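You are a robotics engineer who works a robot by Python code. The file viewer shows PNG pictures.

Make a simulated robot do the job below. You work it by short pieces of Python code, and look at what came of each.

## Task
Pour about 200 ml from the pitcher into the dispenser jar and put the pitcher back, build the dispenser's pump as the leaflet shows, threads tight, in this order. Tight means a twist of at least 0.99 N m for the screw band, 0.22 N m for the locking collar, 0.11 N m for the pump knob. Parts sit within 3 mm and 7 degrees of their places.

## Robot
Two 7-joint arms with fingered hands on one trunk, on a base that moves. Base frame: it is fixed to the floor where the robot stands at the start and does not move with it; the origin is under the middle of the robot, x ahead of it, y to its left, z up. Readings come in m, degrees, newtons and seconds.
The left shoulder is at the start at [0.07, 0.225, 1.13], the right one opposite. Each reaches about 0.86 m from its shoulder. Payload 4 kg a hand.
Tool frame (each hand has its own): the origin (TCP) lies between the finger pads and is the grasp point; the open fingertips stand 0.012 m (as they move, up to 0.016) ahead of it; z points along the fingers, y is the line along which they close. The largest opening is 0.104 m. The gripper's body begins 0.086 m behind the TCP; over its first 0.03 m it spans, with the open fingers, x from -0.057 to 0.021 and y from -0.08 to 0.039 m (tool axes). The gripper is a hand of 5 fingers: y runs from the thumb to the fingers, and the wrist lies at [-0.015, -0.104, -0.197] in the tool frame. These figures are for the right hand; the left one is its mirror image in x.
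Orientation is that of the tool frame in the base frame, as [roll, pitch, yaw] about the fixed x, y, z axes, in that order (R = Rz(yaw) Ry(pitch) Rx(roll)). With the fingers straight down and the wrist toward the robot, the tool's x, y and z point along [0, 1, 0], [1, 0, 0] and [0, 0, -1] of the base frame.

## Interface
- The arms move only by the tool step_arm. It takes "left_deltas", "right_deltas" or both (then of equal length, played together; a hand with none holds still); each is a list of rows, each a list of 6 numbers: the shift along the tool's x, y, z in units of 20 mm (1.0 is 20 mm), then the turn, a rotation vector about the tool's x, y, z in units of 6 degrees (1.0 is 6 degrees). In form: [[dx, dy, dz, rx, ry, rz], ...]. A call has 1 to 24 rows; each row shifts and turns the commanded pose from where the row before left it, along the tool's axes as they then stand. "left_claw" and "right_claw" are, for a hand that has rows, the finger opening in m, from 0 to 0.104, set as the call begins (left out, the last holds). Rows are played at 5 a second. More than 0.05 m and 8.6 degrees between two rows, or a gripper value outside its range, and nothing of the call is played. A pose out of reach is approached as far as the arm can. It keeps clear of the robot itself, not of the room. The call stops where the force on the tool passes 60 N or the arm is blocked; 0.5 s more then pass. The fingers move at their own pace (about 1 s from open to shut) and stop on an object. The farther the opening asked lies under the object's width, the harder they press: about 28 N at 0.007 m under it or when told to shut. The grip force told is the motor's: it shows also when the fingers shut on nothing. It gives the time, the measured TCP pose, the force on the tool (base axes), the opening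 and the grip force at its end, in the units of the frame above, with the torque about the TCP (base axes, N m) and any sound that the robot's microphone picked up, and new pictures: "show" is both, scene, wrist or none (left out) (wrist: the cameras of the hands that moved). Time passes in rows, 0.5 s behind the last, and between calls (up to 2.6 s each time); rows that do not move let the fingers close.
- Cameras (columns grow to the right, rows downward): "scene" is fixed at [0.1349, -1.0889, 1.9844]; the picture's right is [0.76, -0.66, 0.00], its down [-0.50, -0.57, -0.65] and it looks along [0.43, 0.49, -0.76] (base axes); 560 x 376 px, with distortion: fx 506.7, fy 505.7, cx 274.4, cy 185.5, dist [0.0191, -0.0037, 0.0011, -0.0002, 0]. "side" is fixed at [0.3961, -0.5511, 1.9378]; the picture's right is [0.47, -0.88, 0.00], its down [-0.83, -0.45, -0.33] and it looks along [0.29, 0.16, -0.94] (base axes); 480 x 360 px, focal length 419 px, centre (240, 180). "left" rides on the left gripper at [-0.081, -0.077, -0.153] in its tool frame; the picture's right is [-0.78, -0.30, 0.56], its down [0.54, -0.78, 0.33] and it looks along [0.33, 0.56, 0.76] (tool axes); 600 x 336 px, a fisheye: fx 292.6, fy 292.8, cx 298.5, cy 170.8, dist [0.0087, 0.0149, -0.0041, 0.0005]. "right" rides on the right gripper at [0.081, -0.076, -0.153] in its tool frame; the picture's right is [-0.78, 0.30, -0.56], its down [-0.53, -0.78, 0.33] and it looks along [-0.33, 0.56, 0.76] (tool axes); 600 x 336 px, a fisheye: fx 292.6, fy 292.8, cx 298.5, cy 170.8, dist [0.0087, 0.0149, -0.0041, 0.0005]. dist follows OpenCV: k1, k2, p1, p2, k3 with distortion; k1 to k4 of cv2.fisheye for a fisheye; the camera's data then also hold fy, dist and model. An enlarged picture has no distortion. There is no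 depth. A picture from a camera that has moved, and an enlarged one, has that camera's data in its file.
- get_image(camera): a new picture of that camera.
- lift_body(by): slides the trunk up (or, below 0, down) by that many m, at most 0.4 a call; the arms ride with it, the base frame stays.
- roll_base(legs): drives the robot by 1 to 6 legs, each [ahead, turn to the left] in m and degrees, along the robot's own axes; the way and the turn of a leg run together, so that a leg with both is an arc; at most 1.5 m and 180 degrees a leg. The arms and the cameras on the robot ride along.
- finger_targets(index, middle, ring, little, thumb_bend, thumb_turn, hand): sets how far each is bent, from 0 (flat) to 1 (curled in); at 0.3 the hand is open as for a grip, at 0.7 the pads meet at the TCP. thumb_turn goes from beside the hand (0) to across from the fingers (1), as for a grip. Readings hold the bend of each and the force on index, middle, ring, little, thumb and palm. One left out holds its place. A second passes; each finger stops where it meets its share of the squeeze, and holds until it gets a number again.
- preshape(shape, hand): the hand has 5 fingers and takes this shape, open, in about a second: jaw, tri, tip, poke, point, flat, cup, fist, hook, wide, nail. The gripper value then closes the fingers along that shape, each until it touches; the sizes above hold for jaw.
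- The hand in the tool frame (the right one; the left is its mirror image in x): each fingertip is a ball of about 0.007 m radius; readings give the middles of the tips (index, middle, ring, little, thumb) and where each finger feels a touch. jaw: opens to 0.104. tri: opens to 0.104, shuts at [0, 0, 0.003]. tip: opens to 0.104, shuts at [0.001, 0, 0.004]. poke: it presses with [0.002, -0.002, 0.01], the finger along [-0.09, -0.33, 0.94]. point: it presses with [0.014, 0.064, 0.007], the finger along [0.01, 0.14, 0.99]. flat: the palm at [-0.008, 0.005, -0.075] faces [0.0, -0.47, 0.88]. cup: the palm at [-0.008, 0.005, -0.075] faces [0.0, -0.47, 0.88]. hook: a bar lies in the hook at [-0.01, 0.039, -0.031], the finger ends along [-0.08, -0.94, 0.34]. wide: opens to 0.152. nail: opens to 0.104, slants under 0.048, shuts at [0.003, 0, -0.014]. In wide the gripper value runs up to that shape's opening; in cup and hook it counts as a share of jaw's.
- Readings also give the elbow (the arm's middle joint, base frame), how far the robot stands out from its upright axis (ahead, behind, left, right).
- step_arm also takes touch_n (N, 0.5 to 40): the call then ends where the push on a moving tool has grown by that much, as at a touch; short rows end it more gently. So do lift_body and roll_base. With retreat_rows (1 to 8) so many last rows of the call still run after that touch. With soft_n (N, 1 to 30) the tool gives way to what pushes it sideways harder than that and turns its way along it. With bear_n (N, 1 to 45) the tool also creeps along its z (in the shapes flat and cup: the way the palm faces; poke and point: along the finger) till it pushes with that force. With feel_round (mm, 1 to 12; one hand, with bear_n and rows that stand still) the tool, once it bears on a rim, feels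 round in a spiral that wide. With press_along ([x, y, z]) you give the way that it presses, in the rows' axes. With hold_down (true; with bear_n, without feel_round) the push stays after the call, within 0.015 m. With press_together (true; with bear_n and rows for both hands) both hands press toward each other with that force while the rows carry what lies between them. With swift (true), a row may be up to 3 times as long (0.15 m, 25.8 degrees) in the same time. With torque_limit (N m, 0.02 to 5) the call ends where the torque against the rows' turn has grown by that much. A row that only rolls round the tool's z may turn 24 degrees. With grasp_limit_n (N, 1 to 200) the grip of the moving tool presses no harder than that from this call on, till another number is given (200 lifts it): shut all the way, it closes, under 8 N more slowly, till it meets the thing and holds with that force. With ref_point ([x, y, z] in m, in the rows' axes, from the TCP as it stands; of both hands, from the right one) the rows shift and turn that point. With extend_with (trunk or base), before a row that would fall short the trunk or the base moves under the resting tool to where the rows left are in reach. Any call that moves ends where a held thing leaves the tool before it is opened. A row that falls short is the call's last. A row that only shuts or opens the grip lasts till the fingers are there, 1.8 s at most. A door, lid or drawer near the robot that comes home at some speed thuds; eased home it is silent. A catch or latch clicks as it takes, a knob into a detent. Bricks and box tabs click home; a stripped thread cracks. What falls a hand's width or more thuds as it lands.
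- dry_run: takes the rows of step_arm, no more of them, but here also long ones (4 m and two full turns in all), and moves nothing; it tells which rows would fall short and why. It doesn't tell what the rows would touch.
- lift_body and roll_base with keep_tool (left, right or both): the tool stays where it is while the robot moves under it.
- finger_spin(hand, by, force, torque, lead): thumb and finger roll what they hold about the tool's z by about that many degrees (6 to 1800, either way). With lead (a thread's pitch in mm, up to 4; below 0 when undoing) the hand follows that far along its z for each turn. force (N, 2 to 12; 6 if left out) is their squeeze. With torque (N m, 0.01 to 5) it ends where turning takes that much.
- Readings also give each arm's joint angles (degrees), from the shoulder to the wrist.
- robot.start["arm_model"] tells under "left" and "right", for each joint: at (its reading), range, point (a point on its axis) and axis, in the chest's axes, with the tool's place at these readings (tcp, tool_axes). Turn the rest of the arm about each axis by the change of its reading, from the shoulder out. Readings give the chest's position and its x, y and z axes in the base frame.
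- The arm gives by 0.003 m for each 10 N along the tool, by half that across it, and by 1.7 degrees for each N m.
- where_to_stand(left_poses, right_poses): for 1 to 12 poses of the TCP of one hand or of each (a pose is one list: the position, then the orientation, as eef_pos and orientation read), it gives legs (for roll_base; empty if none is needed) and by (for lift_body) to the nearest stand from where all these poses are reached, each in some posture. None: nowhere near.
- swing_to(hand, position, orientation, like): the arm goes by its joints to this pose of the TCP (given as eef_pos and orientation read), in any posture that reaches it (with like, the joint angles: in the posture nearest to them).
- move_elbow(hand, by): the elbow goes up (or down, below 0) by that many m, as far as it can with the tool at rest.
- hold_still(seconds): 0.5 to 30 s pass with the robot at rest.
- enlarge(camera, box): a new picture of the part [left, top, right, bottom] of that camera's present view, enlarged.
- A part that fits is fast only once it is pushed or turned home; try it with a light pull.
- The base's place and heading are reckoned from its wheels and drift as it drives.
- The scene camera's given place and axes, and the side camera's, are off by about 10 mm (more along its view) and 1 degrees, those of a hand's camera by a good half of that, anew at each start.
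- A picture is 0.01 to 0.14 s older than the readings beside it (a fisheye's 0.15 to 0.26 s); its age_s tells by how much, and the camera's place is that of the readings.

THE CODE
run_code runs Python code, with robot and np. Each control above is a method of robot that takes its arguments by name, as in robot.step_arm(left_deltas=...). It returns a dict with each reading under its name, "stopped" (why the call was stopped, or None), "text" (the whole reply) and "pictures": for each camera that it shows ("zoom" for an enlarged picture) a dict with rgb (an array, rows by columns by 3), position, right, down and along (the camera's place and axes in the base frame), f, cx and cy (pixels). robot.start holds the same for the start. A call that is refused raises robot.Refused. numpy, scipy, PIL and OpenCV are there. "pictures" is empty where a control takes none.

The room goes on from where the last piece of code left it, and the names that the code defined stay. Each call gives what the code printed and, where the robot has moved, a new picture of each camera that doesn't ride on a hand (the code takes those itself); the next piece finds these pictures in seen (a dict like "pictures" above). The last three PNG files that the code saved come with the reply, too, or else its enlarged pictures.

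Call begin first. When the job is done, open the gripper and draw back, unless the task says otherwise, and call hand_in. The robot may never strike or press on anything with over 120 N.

Request:
begin()

```text
The code runs in /workdir/runs/start0.
clock: 0.0
left_eef_pos: [0.6125, -0.0174, 1.225]
left_orientation: [180.0, 0.0, 90.1]
left_wrist_force: [-0.2, -0.6, 0.4]
left_moment: [-0.01, 0.01, -0.05]
left_gripper_width: 0.1036
left_grasp_force: 0.1
left_shape: jaw
left_bend: [0.3, 0.3, 0.3, 0.3, 0.3, 0.97]
left_finger forces: [0.0, 0.1, 0.0, 0.0, 0.0, 0.1]
left_fingertips: [[-0.006, 0.0583, 0.0035], [0.011, 0.059, 0.004], [0.0279, 0.061, 0.0], [0.043, 0.0573, -0.0197], [0.0018, -0.0589, 0.002]]
left_joint angles: [116.0, 4.9, -75.4, 60.6, 73.7, -96.2, 53.4]
left_elbow: [0.3639, 0.2345, 1.2836]
right_eef_pos: [0.3744, -0.4824, 1.2512]
right_orientation: [-180.0, -0.1, 89.9]
right_wrist_force: [0.8, -0.1, -0.3]
right_moment: [0.0, -0.01, 0.01]
right_gripper_width: 0.1037
right_grasp_force: 0.0
right_shape: jaw
right_bend: [0.3, 0.3, 0.3, 0.3, 0.3, 0.97]
right_finger forces: [0.0, 0.0, 0.1, 0.0, 0.0, 0.0]
right_fingertips: [[0.0055, 0.0581, 0.0026], [-0.0113, 0.0592, 0.0036], [-0.0278, 0.0592, 0.0008], [-0.0432, 0.0568, -0.0188], [0.0004, -0.0585, 0.0016]]
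right_joint angles: [25.5, 111.3, 15.6, 94.4, 111.1, -91.5, 9.7]
right_elbow: [0.0359, -0.5312, 1.253]
trunk travel left (down, up): [-0.625, 0.315]
robot x, y, heading: [-0.0001, 0.0002, 0.1]
stands out: [0.688, 0.27, 0.31, 0.599]
chest position: [0.0008, -0.0003, 1.1293]
chest axes: [[1.0, 0.0, -0.0002], [0.0, 1.0, 0.0002], [0.0002, -0.0002, 1.0]]
at 0 s; pictures: scene, side
```

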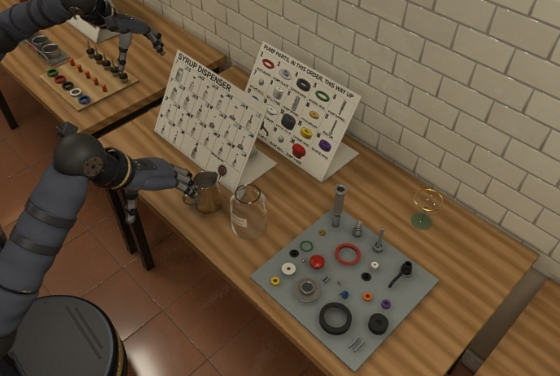

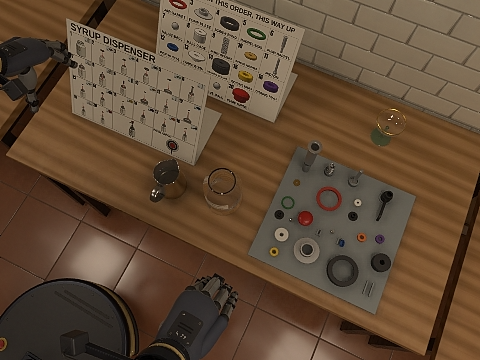

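```python
import os, time
print(os.getcwd())
print(robot.start.keys())
print(robot.start['arm_model'])
from PIL import Image
def save(p,name):
    Image.fromarray(np.asarray(p['rgb']).astype(np.uint8)).save(name)
r=robot.enlarge(camera='side',box=[60,10,220,170]); print(r['text']); p=r['pictures']['zoom']; print(p['rgb'].shape); save(p,'a.png')
r=robot.enlarge(camera='side',box=[150,0,310,120]); save(r['pictures']['zoom'],'b.png')
r=robot.enlarge(camera='scene',box=[240,35,370,185]); save(r['pictures']['zoom'],'c.png')
```

```text
/workdir/runs/start0
dict_keys(['stopped', 'text', 'clock', 'left_eef_pos', 'left_orientation', 'left_wrist_force', 'left_moment', 'left_gripper_width', 'left_grasp_force', 'left_shape', 'left_bend', 'left_finger forces', 'left_fingertips', 'left_joint angles', 'left_elbow', 'right_eef_pos', 'right_orientation', 'right_wrist_force', 'right_moment', 'right_gripper_width', 'right_grasp_force', 'right_shape', 'right_bend', 'right_finger forces', 'right_fingertips', 'right_joint angles', 'right_elbow', 'trunk travel left (down, up)', 'robot x, y, heading', 'stands out', 'chest position', 'chest axes', 'pictures', 'arm_model'])
{'left': {'at': [116.02, 4.92, -75.41, 60.55, 73.68, -96.23, 53.41], 'range': [[-66.0, 170.0], [-23.0, 147.0], [-147.0, 147.0], [2.0, 144.0], [-164.0, 164.0], [-115.0, 115.0], [-172.0, 172.0]], 'point': [[0.0698, 0.1552, 0.0], [0.0698, 0.2252, 0.0], [0.1584, 0.2337, 0.0433], [0.3645, 0.2343, 0.1496], [0.421, 0.1661, 0.1987], [0.5072, -0.0019, 0.2923], [0.5403, -0.0019, 0.2484]], 'axis': [[0.0, -1.0, 0.0002], [-0.4389, 0.0002, 0.8985], [-0.8952, -0.0858, -0.4373], [0.4442, -0.2512, -0.86], [-0.4088, 0.7974, -0.444], [-0.6403, -0.5972, -0.483], [-0.6021, -0.0001, 0.7984]], 'slides': [False, False, False, False, False, False, False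], 'tcp': [0.6117, -0.017, 0.0951], 'tool_axes': [[-0.0012, 1.0, -0.0008], [1.0, 0.0012, 0.0004], [0.0004, -0.0008, -1.0]]}, 'right': {'at': [25.54, 111.31, 15.57, 94.37, 111.07, -91.51, 9.71], 'range': [[-66.0, 170.0], [-23.0, 147.0], [-147.0, 147.0], [2.0, 144.0], [-164.0, 164.0], [-115.0, 115.0], [-172.0, 172.0]], 'point': [[0.0698, -0.1548, 0.0001], [0.0698, -0.2248, 0.0001], [0.0543, -0.317, 0.0326], [0.0333, -0.5302, 0.1212], [0.1078, -0.5319, 0.1897], [0.2704, -0.4964, 0.3191], [0.3035, -0.4964, 0.2752]], 'axis': [[0.0, -1.0, 0.0002], [-0.9022, -0.0001, -0.4313], [-0.1568, -0.9315, 0.3281], [-0.6292, 0.3503, 0.6938], [0.771, 0.1685, 0.6142], [0.1345, -0.9857, 0.1015], [0.6019, -0.0001, -0.7985]], 'slides': [False, False, False, False, False, False, False], 'tcp': [0.3748, -0.4815, 0.1219], 'tool_axes': [[0.0001, 1.0, -0.0001], [1.0, -0.0001, 0.0001], [0.0001, -0.0001, -1.0]]}}
2.25 times; it has an f, cx and cy of its own
(360, 480, 3)
at 0 s; pictures: a.png, b.png, c.png
```

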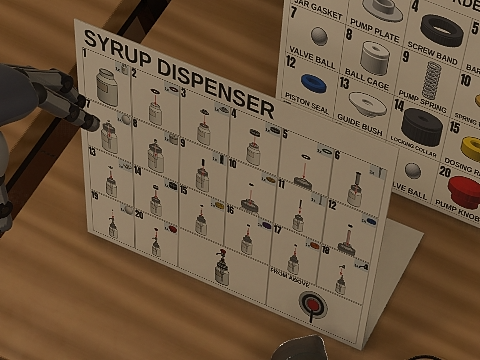

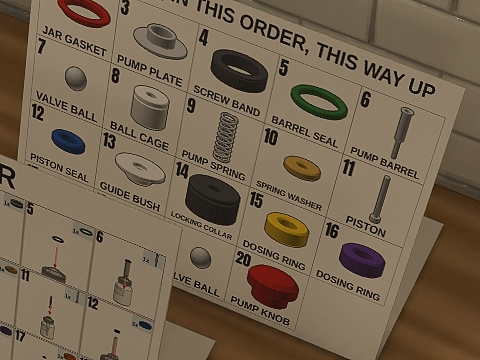

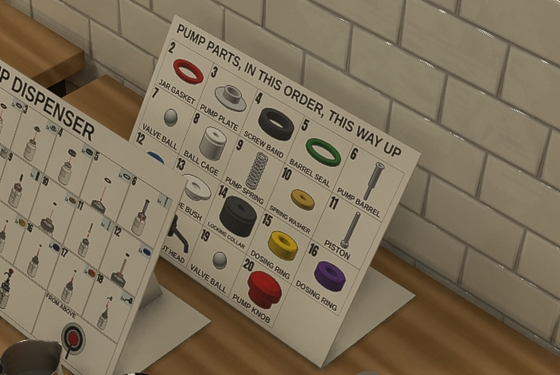

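```python
def zoom(cam,box,name=None,scale=2):
    r=robot.enlarge(camera=cam,box=list(box)); p=r['pictures']['zoom']
    if name:
        im=Image.fromarray(np.asarray(p['rgb']).astype(np.uint8))
        im=im.resize((int(im.width*scale),int(im.height*scale)),Image.LANCZOS); im.save(name)
    return p
zoom('side',[66,30,146,90],'a.png');zoom('side',[130,50,210,110],'b.png');zoom('side',[66,80,146,140],'c.png')
```

```text
at 0 s; pictures: a.png, b.png, c.png
```

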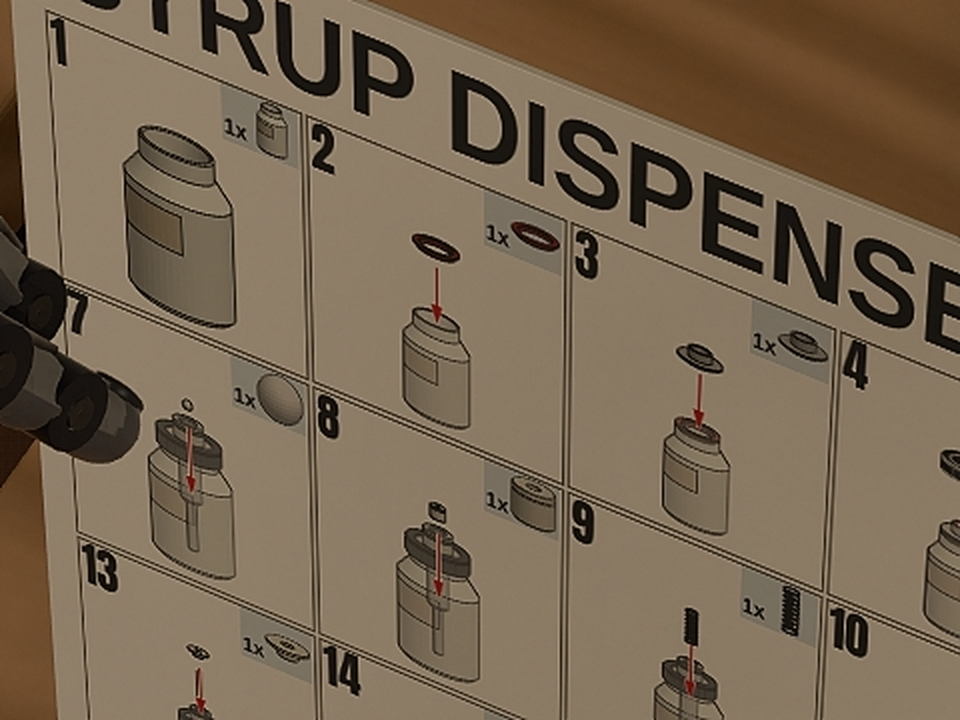

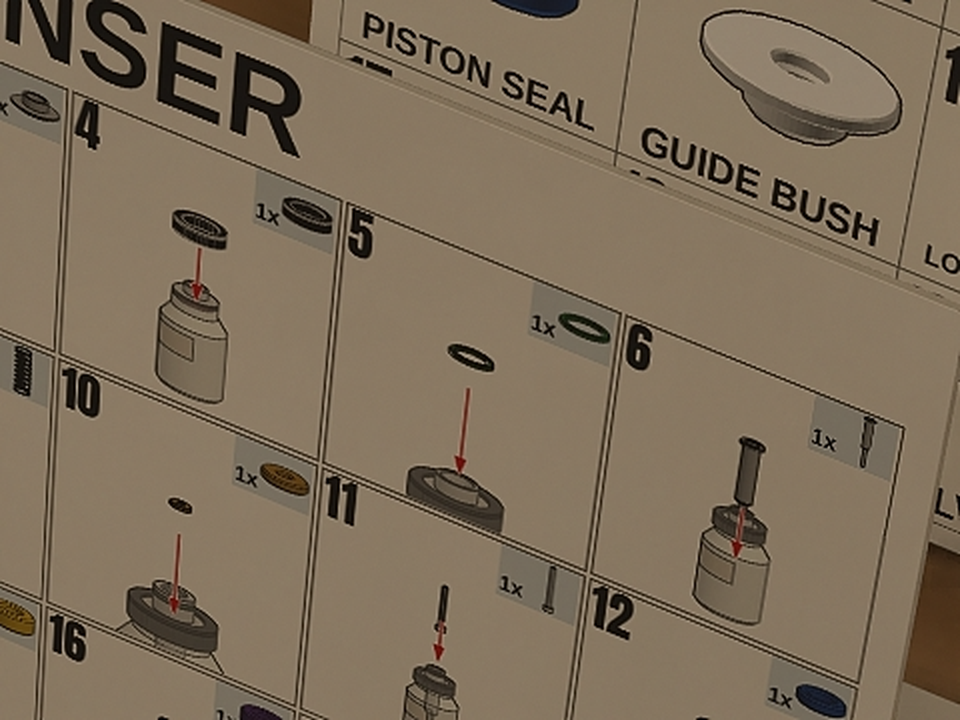

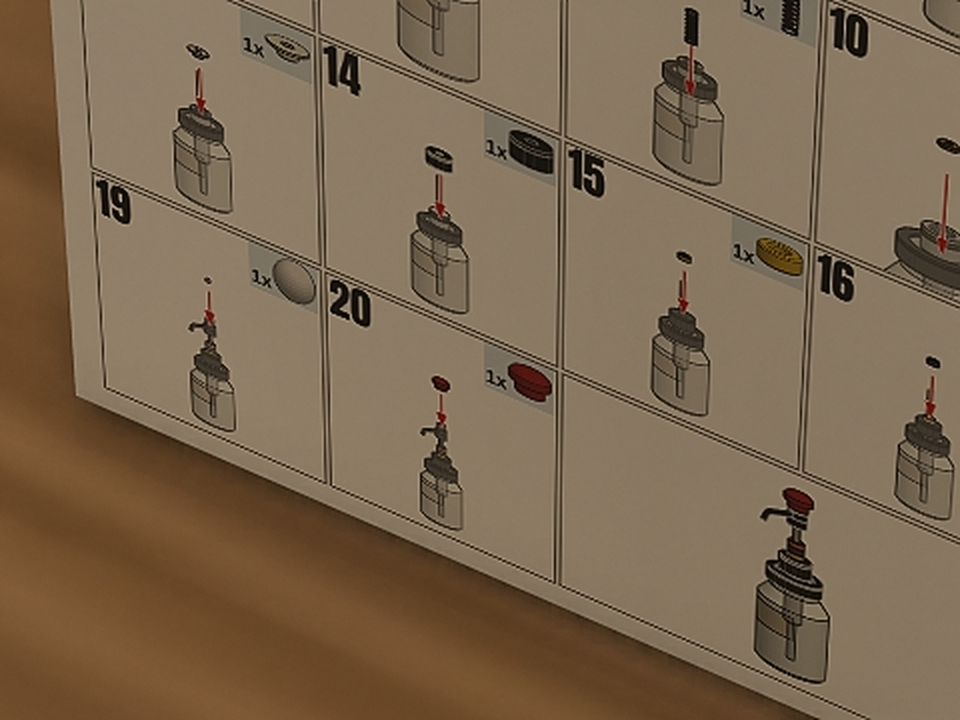

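```python
zoom('side',[125,100,205,160],'a.png');zoom('side',[240,130,430,315],'b.png');zoom('scene',[245,175,445,372],'c.png')
```

```text
at 0 s; pictures: a.png, b.png, c.png
```

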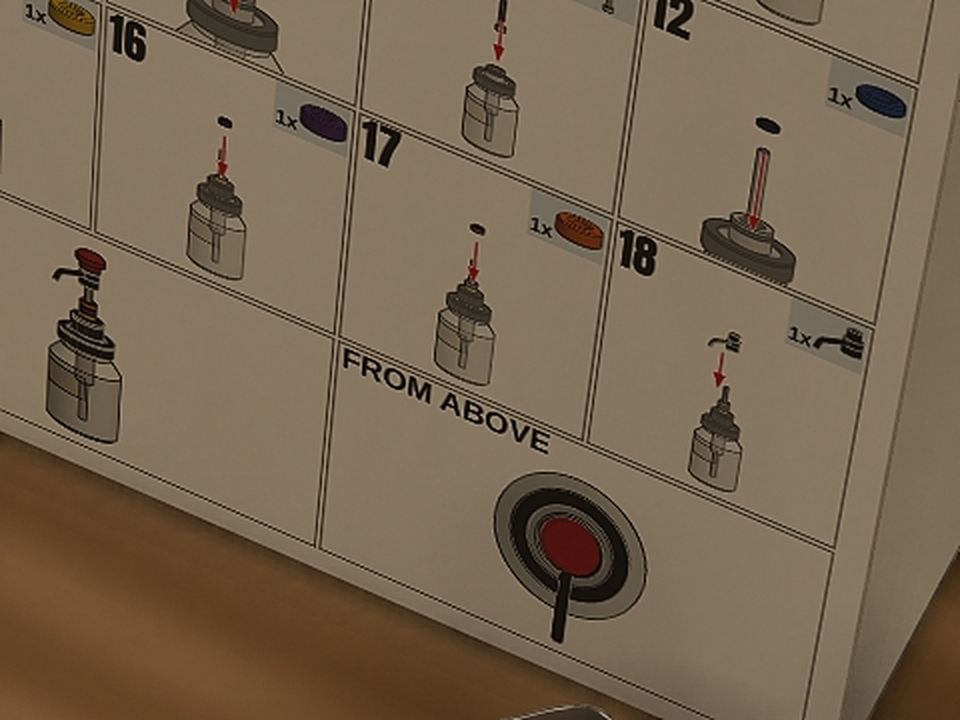

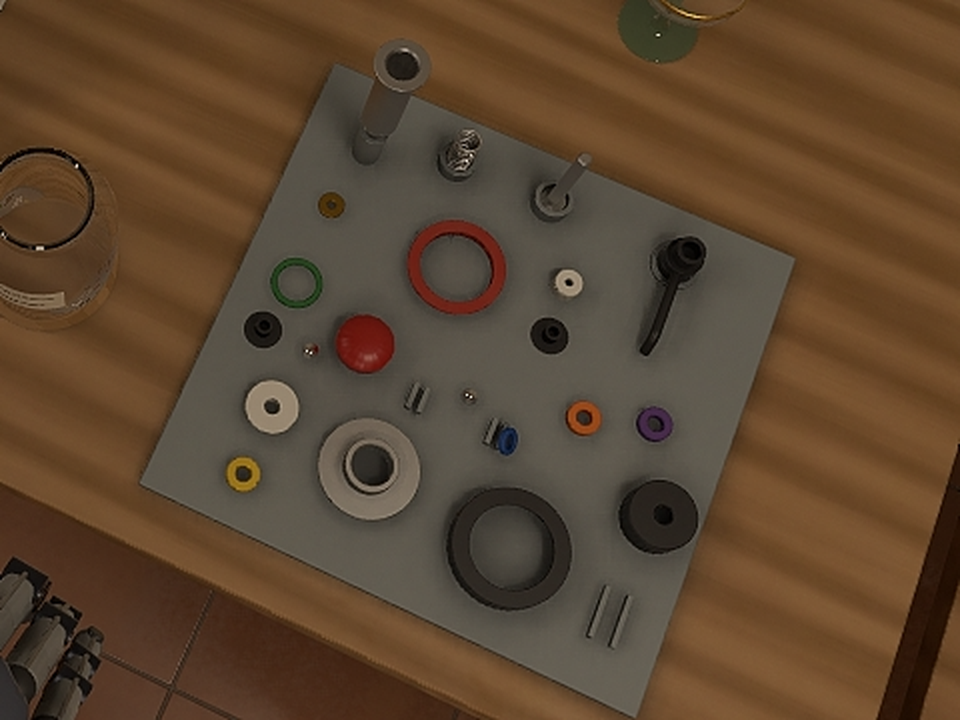

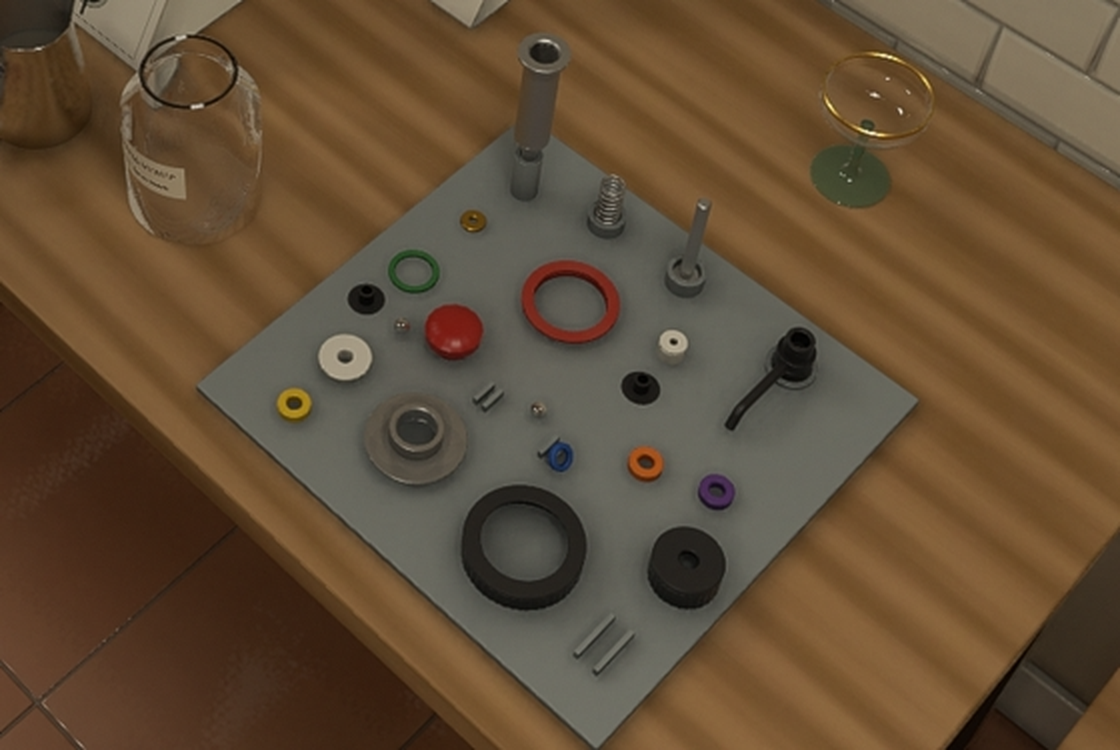

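```python
zoom('scene',[265,230,358,292],'a.png');zoom('scene',[290,265,383,327],'b.png');zoom('scene',[335,250,428,312],'c.png')
```

```text
at 0 s; pictures: a.png, b.png, c.png
```

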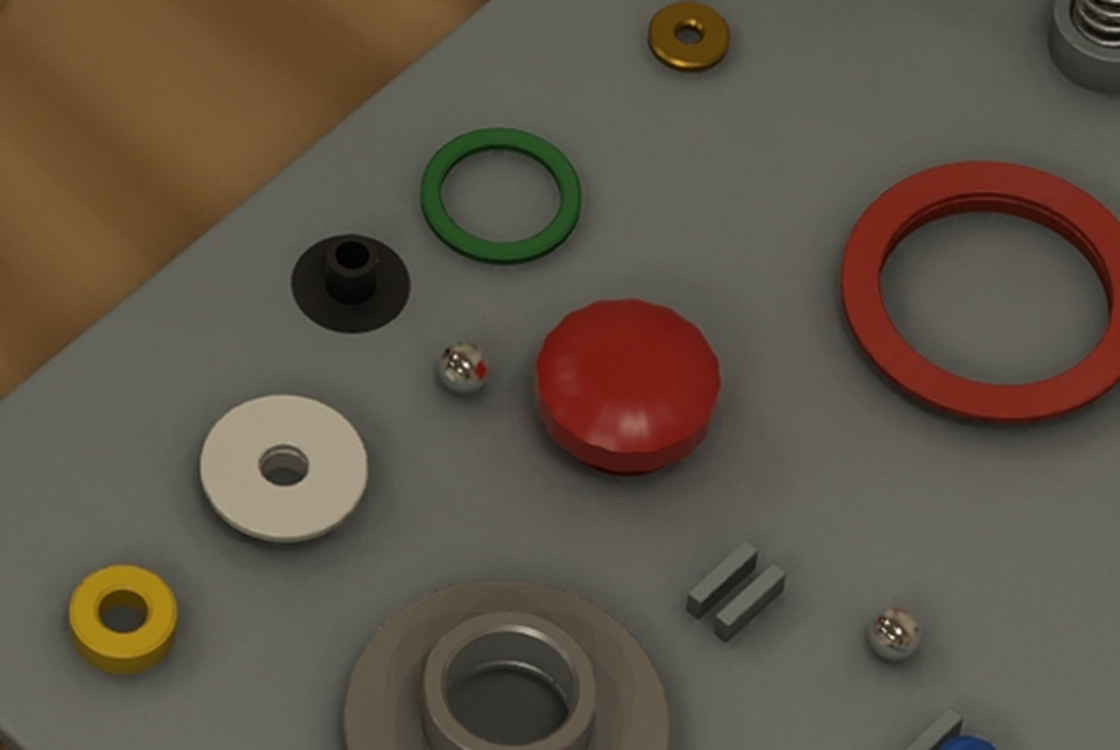

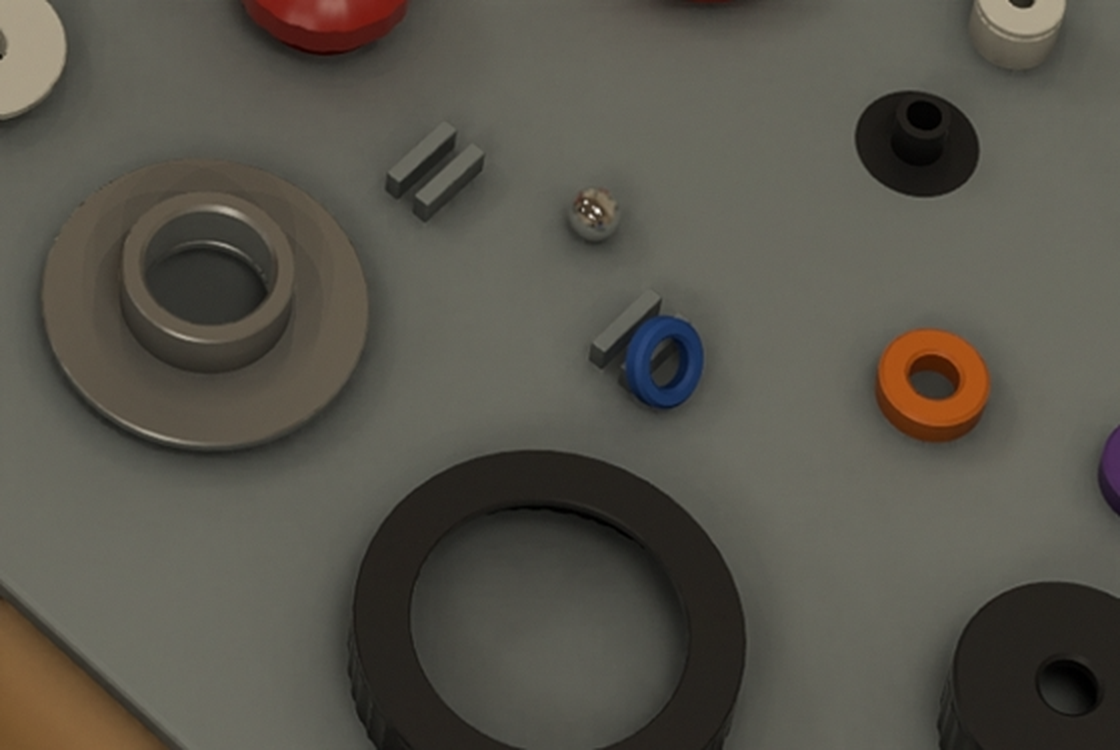

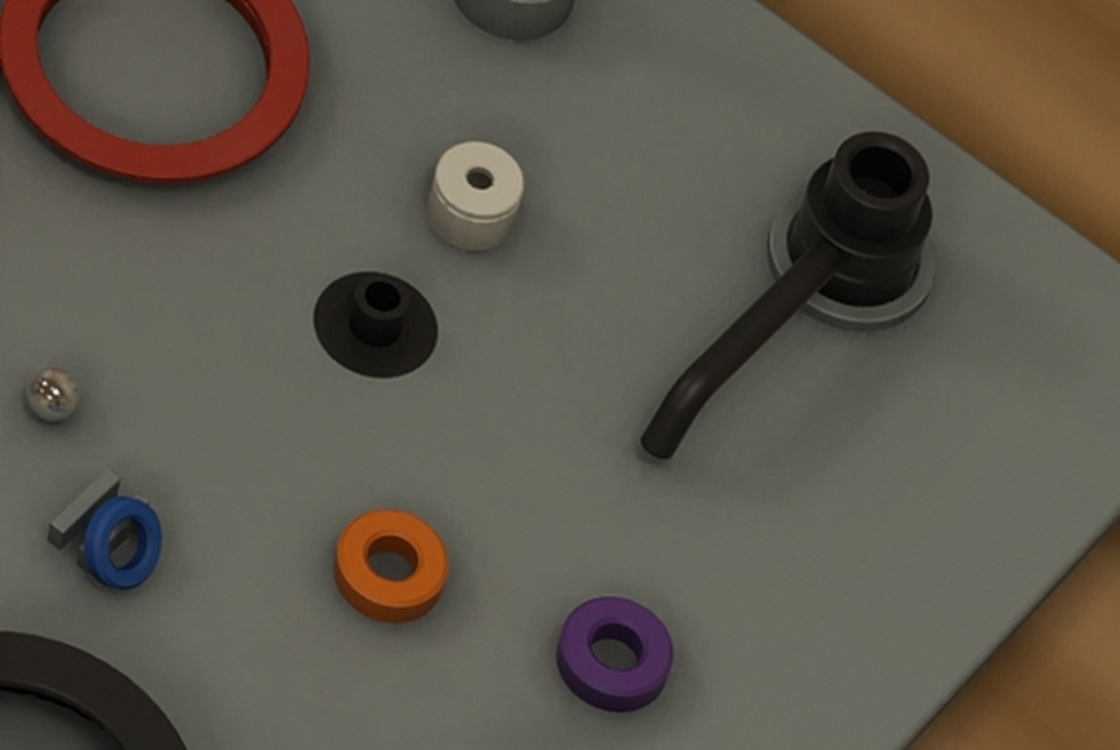

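```python
zoom('scene',[310,180,420,260],'a.png');zoom('scene',[170,160,290,245],'b.png');zoom('side',[140,145,250,225],'c.png')
```

```text
at 0 s; pictures: a.png, b.png, c.png
```

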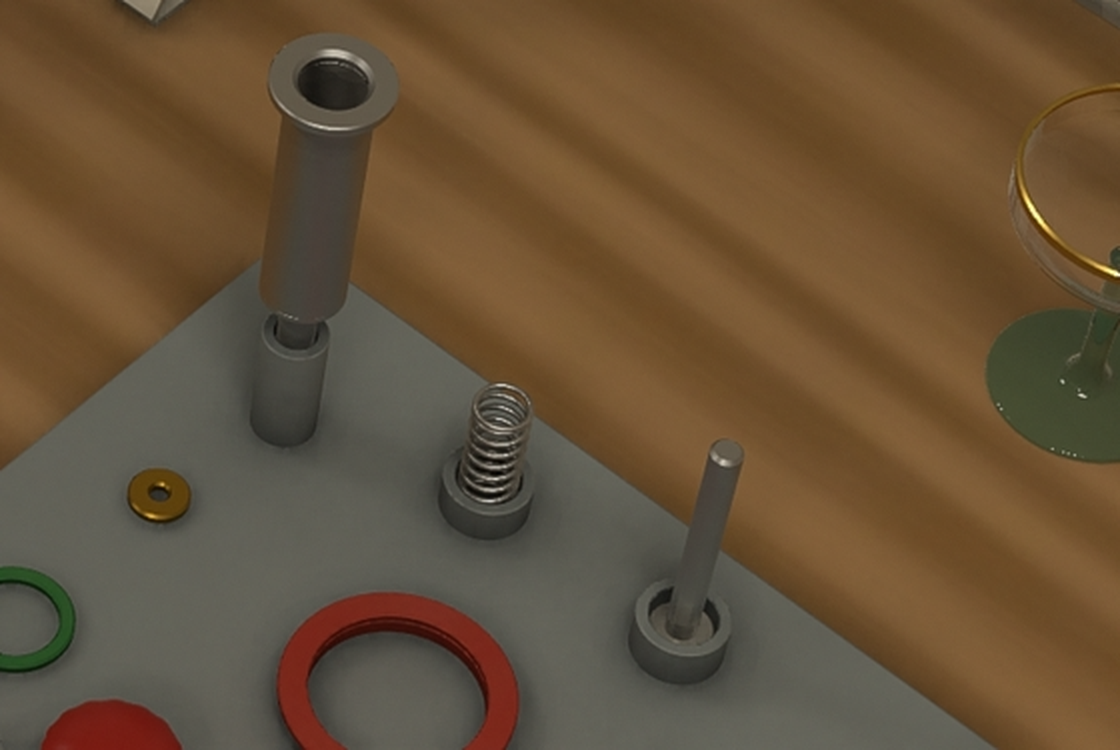

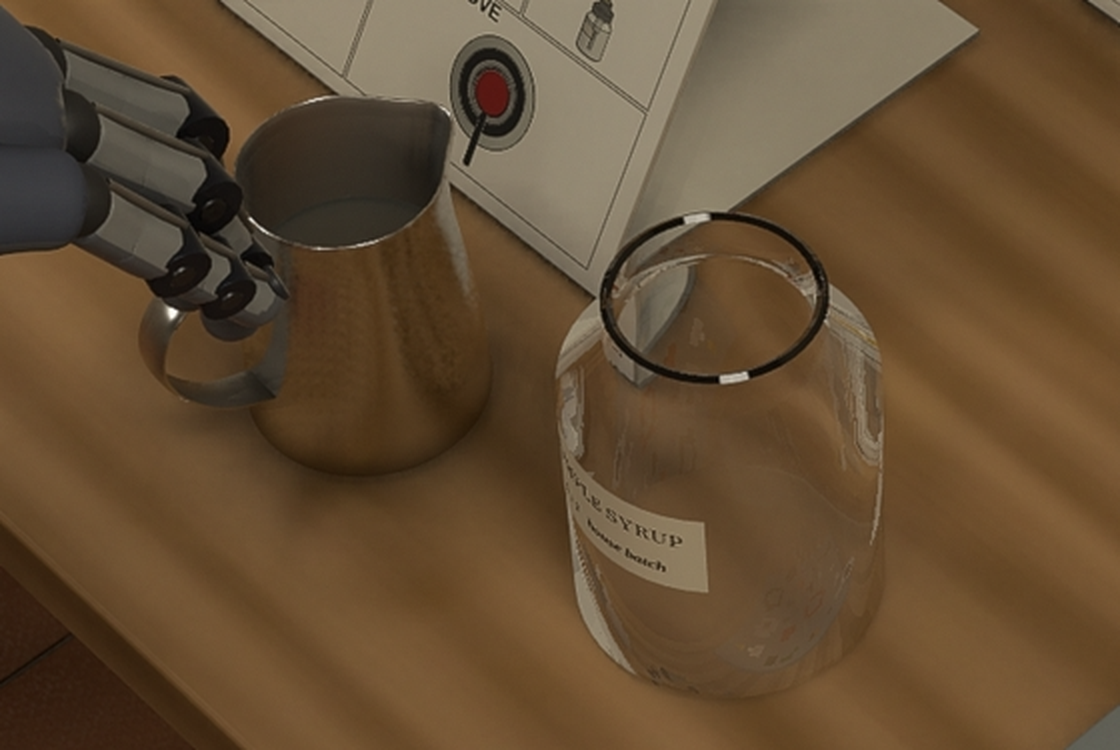

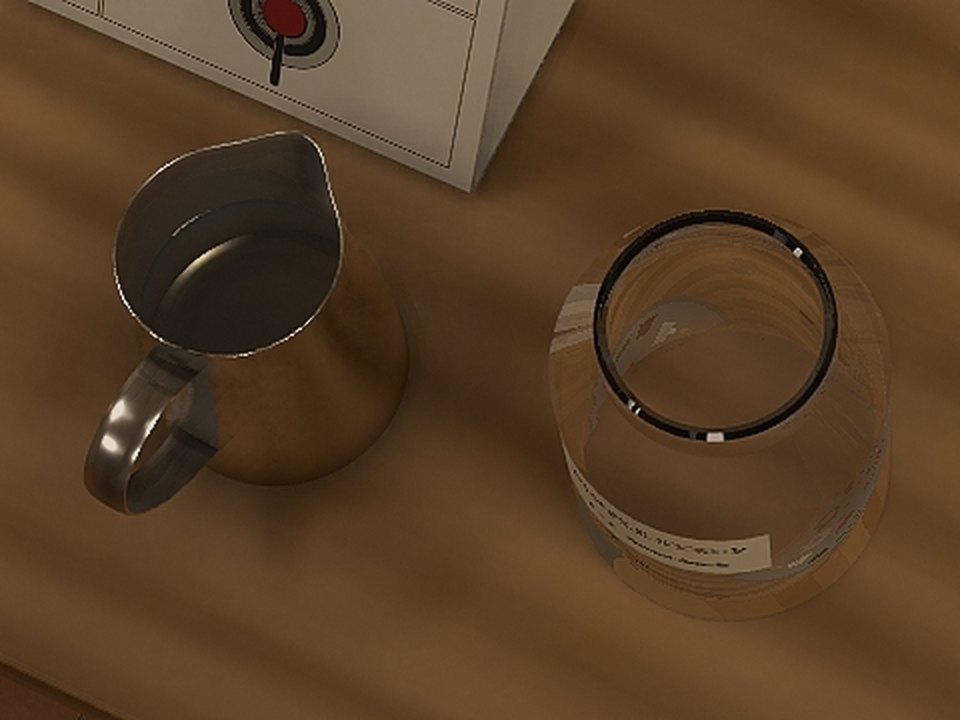

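```python
zoom('side',[155,0,235,60],'a.png');zoom('side',[220,15,300,75],'b.png');zoom('scene',[245,90,338,165],'c.png')
```

```text
at 0 s; pictures: a.png, b.png, c.png
```

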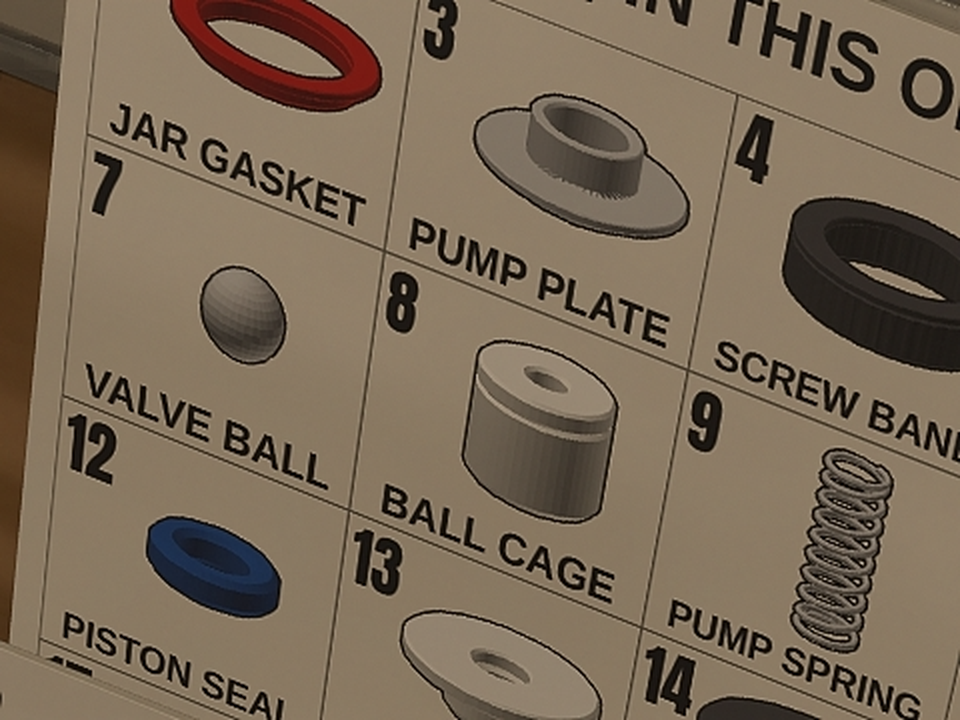

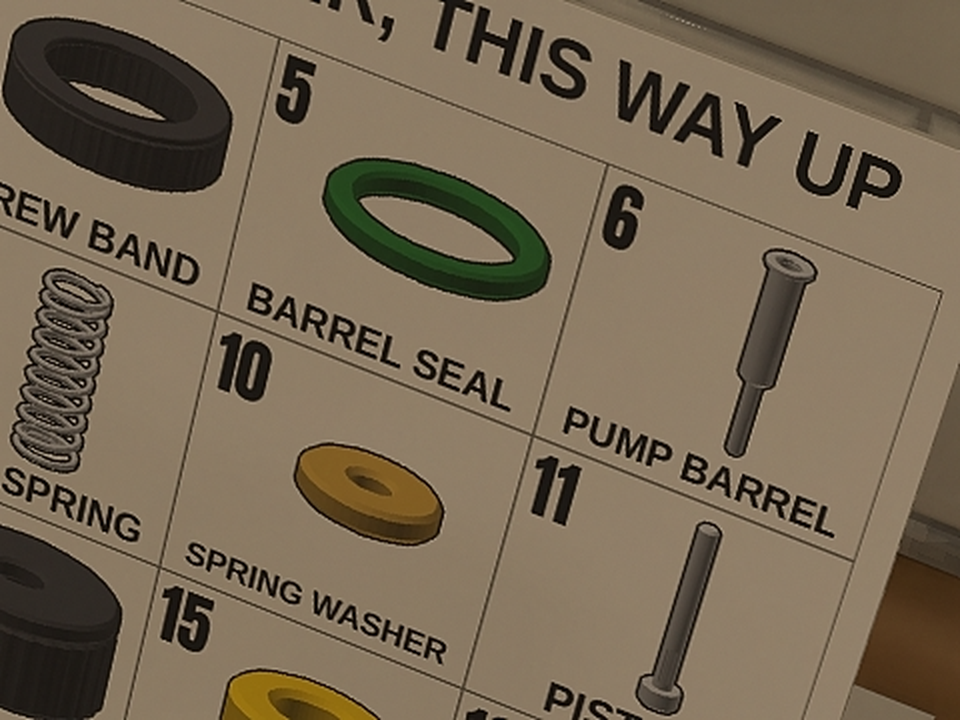

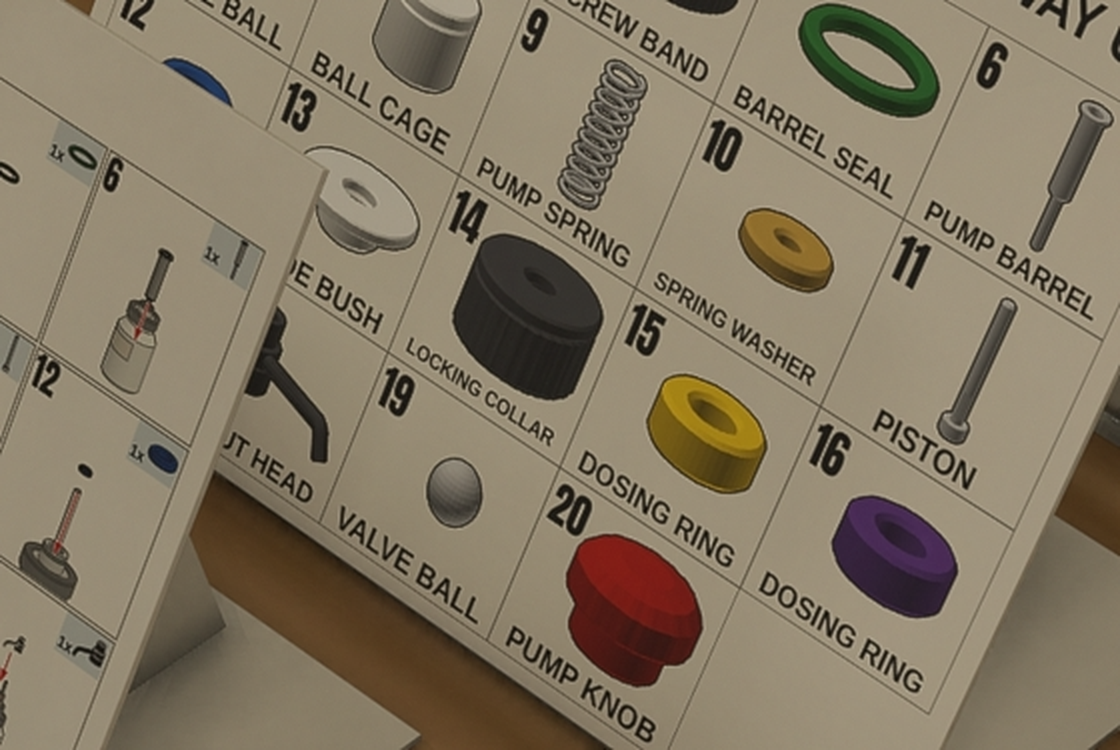

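```python
import cv2
from scipy.spatial.transform import Rotation as Rot
np.set_printoptions(precision=4,suppress=True,linewidth=160)
P0=robot.start['pictures']
for k,p in P0.items(): print(k,{a:(b if a!='rgb' else b.shape) for a,b in p.items()})
for c in ['left','right']:
    r=robot.get_image(camera=c); p=r['pictures'][c]; print(c,{a:(b if a!='rgb' else b.shape) for a,b in p.items()})
    im=Image.fromarray(p['rgb']); im.resize((1200,672),Image.LANCZOS).save(c+'.png')
print(r.keys())
p=zoom('right',[200,100,400,212]);print({a:(b if a!='rgb' else b.shape) for a,b in p.items()})
```

```text
scene {'position': array([ 0.1349, -1.0889,  1.9844]), 'right': array([ 0.755 , -0.6558,  0.    ]), 'down': array([-0.4959, -0.5709, -0.6544]), 'along': array([ 0.4291,  0.494 , -0.7562]), 'f': 506.7, 'cx': 274.4, 'cy': 185.5, 'fy': 505.7, 'dist': array([ 0.0191, -0.0037,  0.0011, -0.0002,  0.    ]), 'model': 'radial', 'age_s': 0.013, 'rgb': (376, 560, 3)}
right {'position': array([ 0.2992, -0.4014,  1.4054]), 'right': array([ 0.2965, -0.7763,  0.5563]), 'down': array([-0.778 , -0.5342, -0.3308]), 'along': array([ 0.554 , -0.3346, -0.7624]), 'f': 292.6, 'cx': 298.5, 'cy': 170.8, 'fy': 292.8, 'dist': array([ 0.0087,  0.0149, -0.0041,  0.0005]), 'model': 'fisheye', 'age_s': 0.239, 'rgb': (336, 600, 3)}
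left {'position': array([ 0.5351, -0.0993,  1.377 ]), 'right': array([-0.2949, -0.7764, -0.5571]), 'down': array([-0.777 ,  0.5341, -0.3332]), 'along': array([ 0.5562,  0.3346, -0.7607]), 'f': 292.6, 'cx': 298.5, 'cy': 170.8, 'fy': 292.8, 'dist': array([ 0.0087,  0.0149, -0.0041,  0.0005]), 'model': 'fisheye', 'age_s': 0.17, 'rgb': (336, 600, 3)}
side {'position': array([ 0.3961, -0.5511,  1.9378]), 'right': array([ 0.4733, -0.8809,  0.    ]), 'down': array([-0.8321, -0.4471, -0.3283]), 'along': array([ 0.2892,  0.1554, -0.9446]), 'f': 419.2, 'cx': 240.0, 'cy': 180.0, 'age_s': 0.026, 'rgb': (360, 480, 3)}
left {'position': array([ 0.5351, -0.0993,  1.377 ]), 'right': array([-0.2949, -0.7764, -0.5571]), 'down': array([-0.777 ,  0.5341, -0.3332]), 'along': array([ 0.5562,  0.3346, -0.7607]), 'f': 292.6, 'cx': 298.5, 'cy': 170.8, 'fy': 292.8, 'dist': array([ 0.0087,  0.0149, -0.0041,  0.0005]), 'model': 'fisheye', 'age_s': 0.17, 'rgb': (336, 600, 3)}
right {'position': array([ 0.2992, -0.4014,  1.4054]), 'right': array([ 0.2965, -0.7763,  0.5563]), 'down': array([-0.778 , -0.5342, -0.3308]), 'along': array([ 0.554 , -0.3346, -0.7624]), 'f': 292.6, 'cx': 298.5, 'cy': 170.8, 'fy': 292.8, 'dist': array([ 0.0087,  0.0149, -0.0041,  0.0005]), 'model': 'fisheye', 'age_s': 0.239, 'rgb': (336, 600, 3)}
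dict_keys(['stopped', 'text', 'taken', 'pictures'])
{'position': array([ 0.2992, -0.4014,  1.4054]), 'right': array([ 0.2965, -0.7763,  0.5563]), 'down': array([-0.778 , -0.5342, -0.3308]), 'along': array([ 0.554 , -0.3346, -0.7624]), 'f': 828.0, 'cx': 295.0, 'cy': 345.1, 'age_s': 0.239, 'rgb': (600, 600, 3)}
at 0 s; pictures: left.png, right.png
```

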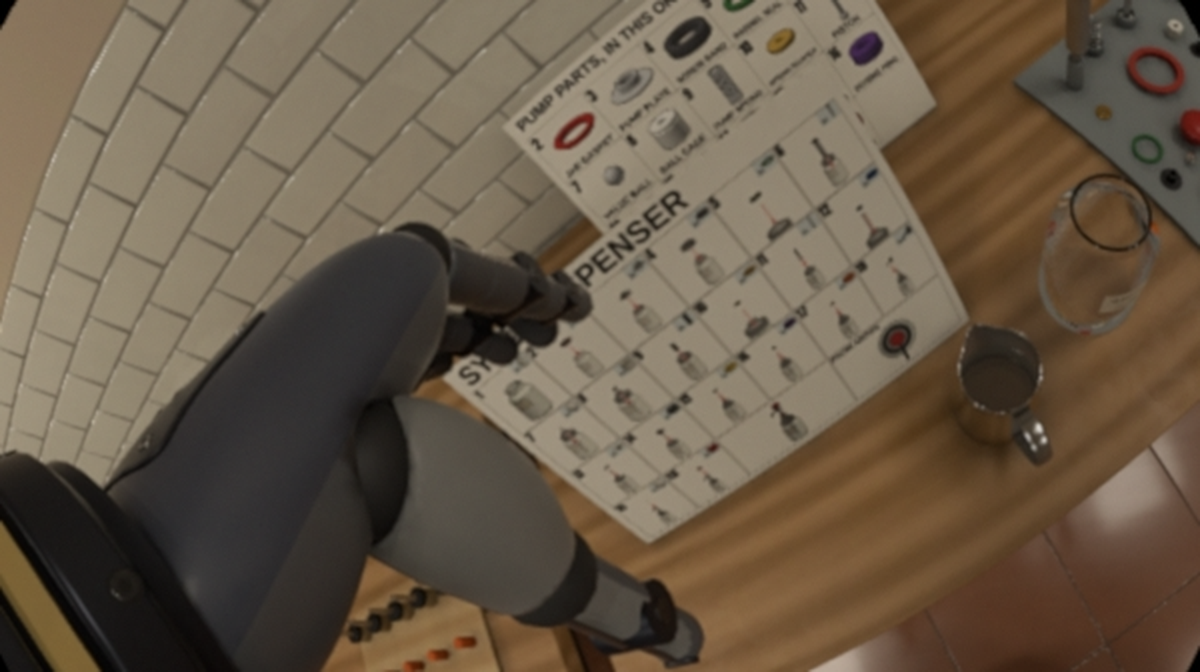

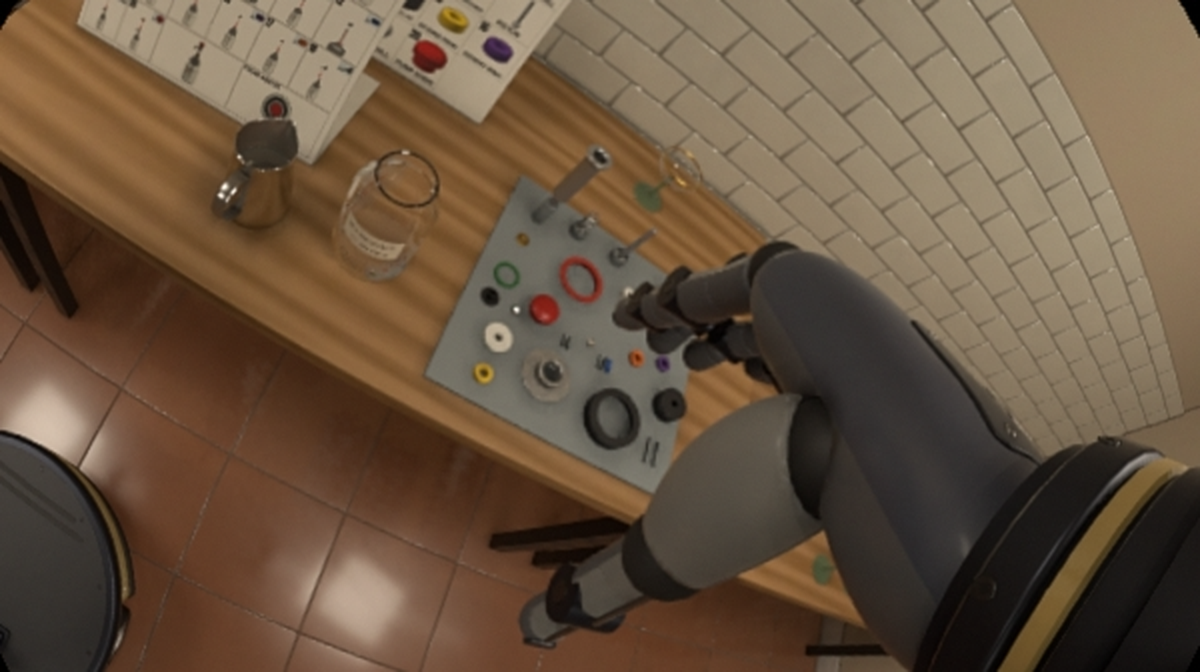

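```python
def Rc(p): return np.stack([p['right'],p['down'],p['along']],1)
def Kmat(p): return np.array([[p['f'],0,p['cx']],[0,p.get('fy',p['f']),p['cy']],[0,0,1.]])
def ray_cam(p,u,v):
    pt=np.array([[[u,v]]],float); m=p.get('model')
    if m=='fisheye': x=cv2.fisheye.undistortPoints(pt,Kmat(p),np.asarray(p['dist'],float))[0,0]
    elif m=='radial': x=cv2.undistortPoints(pt,Kmat(p),np.asarray(p['dist'],float))[0,0]
    else: x=np.array([(u-p['cx'])/p['f'],(v-p['cy'])/p.get('fy',p['f'])])
    d=np.array([x[0],x[1],1.]); return d/np.linalg.norm(d)
def ray(p,u,v): return np.asarray(p['position'],float),Rc(p)@ray_cam(p,u,v)
def proj(p,X):
    X=np.atleast_2d(np.asarray(X,float)); c=(X-p['position'])@Rc(p); m=p.get('model')
    if m=='fisheye':
        r=np.hypot(c[:,0],c[:,1]); th=np.arctan2(r,c[:,2]); k=p['dist']; td=th*(1+k[0]*th**2+k[1]*th**4+k[2]*th**6+k[3]*th**8)
        s=td/np.maximum(r,1e-12); out=np.stack([p['f']*c[:,0]*s+p['cx'],p['fy']*c[:,1]*s+p['cy']],1)
    elif m=='radial': out=cv2.projectPoints(c,np.zeros(3),np.zeros(3),Kmat(p),np.asarray(p['dist'],float))[0][:,0]
    else: out=np.stack([p['f']*c[:,0]/c[:,2]+p['cx'],p.get('fy',p['f'])*c[:,1]/c[:,2]+p['cy']],1)
    return out
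def tri(rays):
    A=np.zeros((3,3));b=np.zeros(3)
    for o,d in rays:
        M=np.eye(3)-np.outer(d,d);A+=M;b+=M@o
    X=np.linalg.solve(A,b)
    return X,np.array([np.linalg.norm(np.cross(X-o,d)) for o,d in rays])
def onz(p,u,v,z):
    o,d=ray(p,u,v); return o+d*(z-o[2])/d[2]
zs=zoom('side',[240,130,430,315]); zc=zoom('scene',[245,175,445,372])
pr=robot.get_image(camera='right')['pictures']['right']
F={'matNL':((140,484),(197,387),(425,376)),'matFL':((336,64),(520,125),(521,177)),'matFR':((795,259),(918,402),None),'matNR':((636,716),(597,747),None),
'washer':((331,204),(473,220),(523,239)),'yellow':((243,473),(294,403),(484,372)),'barreltop':((402,65),(544,52),(599,157)),'pistontop':((585,159),(704,204),(653,232)),'bush':((272,406),(345,356),(498,337)),'collar':((663,515),(688,559),(670,403))}
for k,(a,b,c) in F.items():
    rs=[ray(zs,a[0]/2,a[1]/2),ray(zc,b[0]/2,b[1]/2)]
    print(k,tri(rs), tri(rs+[ray(pr,c[0]/2,c[1]/2)]) if c else '')
z1=zoom('scene',[170,160,290,245]);z2=zoom('side',[140,145,250,225])
print('jar',tri([ray(z1,714/2,297/2),ray(z2,716/2,326/2),ray(pr,408/2,178/2)]))
print('spout',tri([ray(z1,447/2,107/2),ray(z2,307/2,135/2),ray(pr,293/2,121/2)]))
print('pitcher c',tri([ray(z1,340/2,172/2),ray(z2,228/2,255/2),ray(pr,266/2,145/2)]))
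```

```text
matNL (array([ 0.5764, -0.477 ,  0.7195]), array([0.0025, 0.0025])) (array([ 0.5732, -0.4873,  0.7547]), array([0.007 , 0.0112, 0.0111]))
matFL (array([ 0.9506, -0.4555,  0.7101]), array([0.0086, 0.0086])) (array([ 0.9325, -0.4666,  0.7551]), array([0.0072, 0.0173, 0.0114]))
matFR (array([ 0.9656, -0.8414,  0.7331]), array([0.003, 0.003])) 
matNR (array([ 0.5969, -0.8616,  0.7345]), array([0.001, 0.001])) 
washer (array([ 0.8381, -0.5063,  0.7263]), array([0.0041, 0.0041])) (array([ 0.8262, -0.5149,  0.7648]), array([0.0057, 0.013 , 0.0106]))
yellow (array([ 0.6173, -0.5409,  0.7332]), array([0.0027, 0.0027])) (array([ 0.6133, -0.5488,  0.7679]), array([0.0064, 0.0117, 0.0114]))
barreltop (array([ 0.8895, -0.5117,  0.8983]), array([0.0044, 0.0044])) (array([ 0.8762, -0.5189,  0.9291]), array([0.0052, 0.0116, 0.0082]))
pistontop (array([ 0.9163, -0.6568,  0.834 ]), array([0.0039, 0.0039])) (array([ 0.9059, -0.6596,  0.8593]), array([0.0042, 0.0099, 0.0074]))
bush (array([ 0.6712, -0.5374,  0.737 ]), array([0.003, 0.003])) (array([ 0.6655, -0.5449,  0.7707]), array([0.0058, 0.0114, 0.0105]))
collar (array([ 0.7281, -0.8192,  0.762 ]), array([0.0016, 0.0016])) (array([ 0.7257, -0.8186,  0.7805]), array([0.003 , 0.008 , 0.0089]))
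jar (array([ 0.6853, -0.3476,  0.9051]), array([0.0136, 0.0063, 0.0107]))
spout (array([ 0.6909, -0.1952,  0.8651]), array([0.0145, 0.0066, 0.0112]))
pitcher c (array([ 0.6474, -0.1917,  0.8596]), array([0.0136, 0.0056, 0.0116]))
at 0 s; pictures: 024_zoom.png, 026_zoom.png, 027_zoom.png
```

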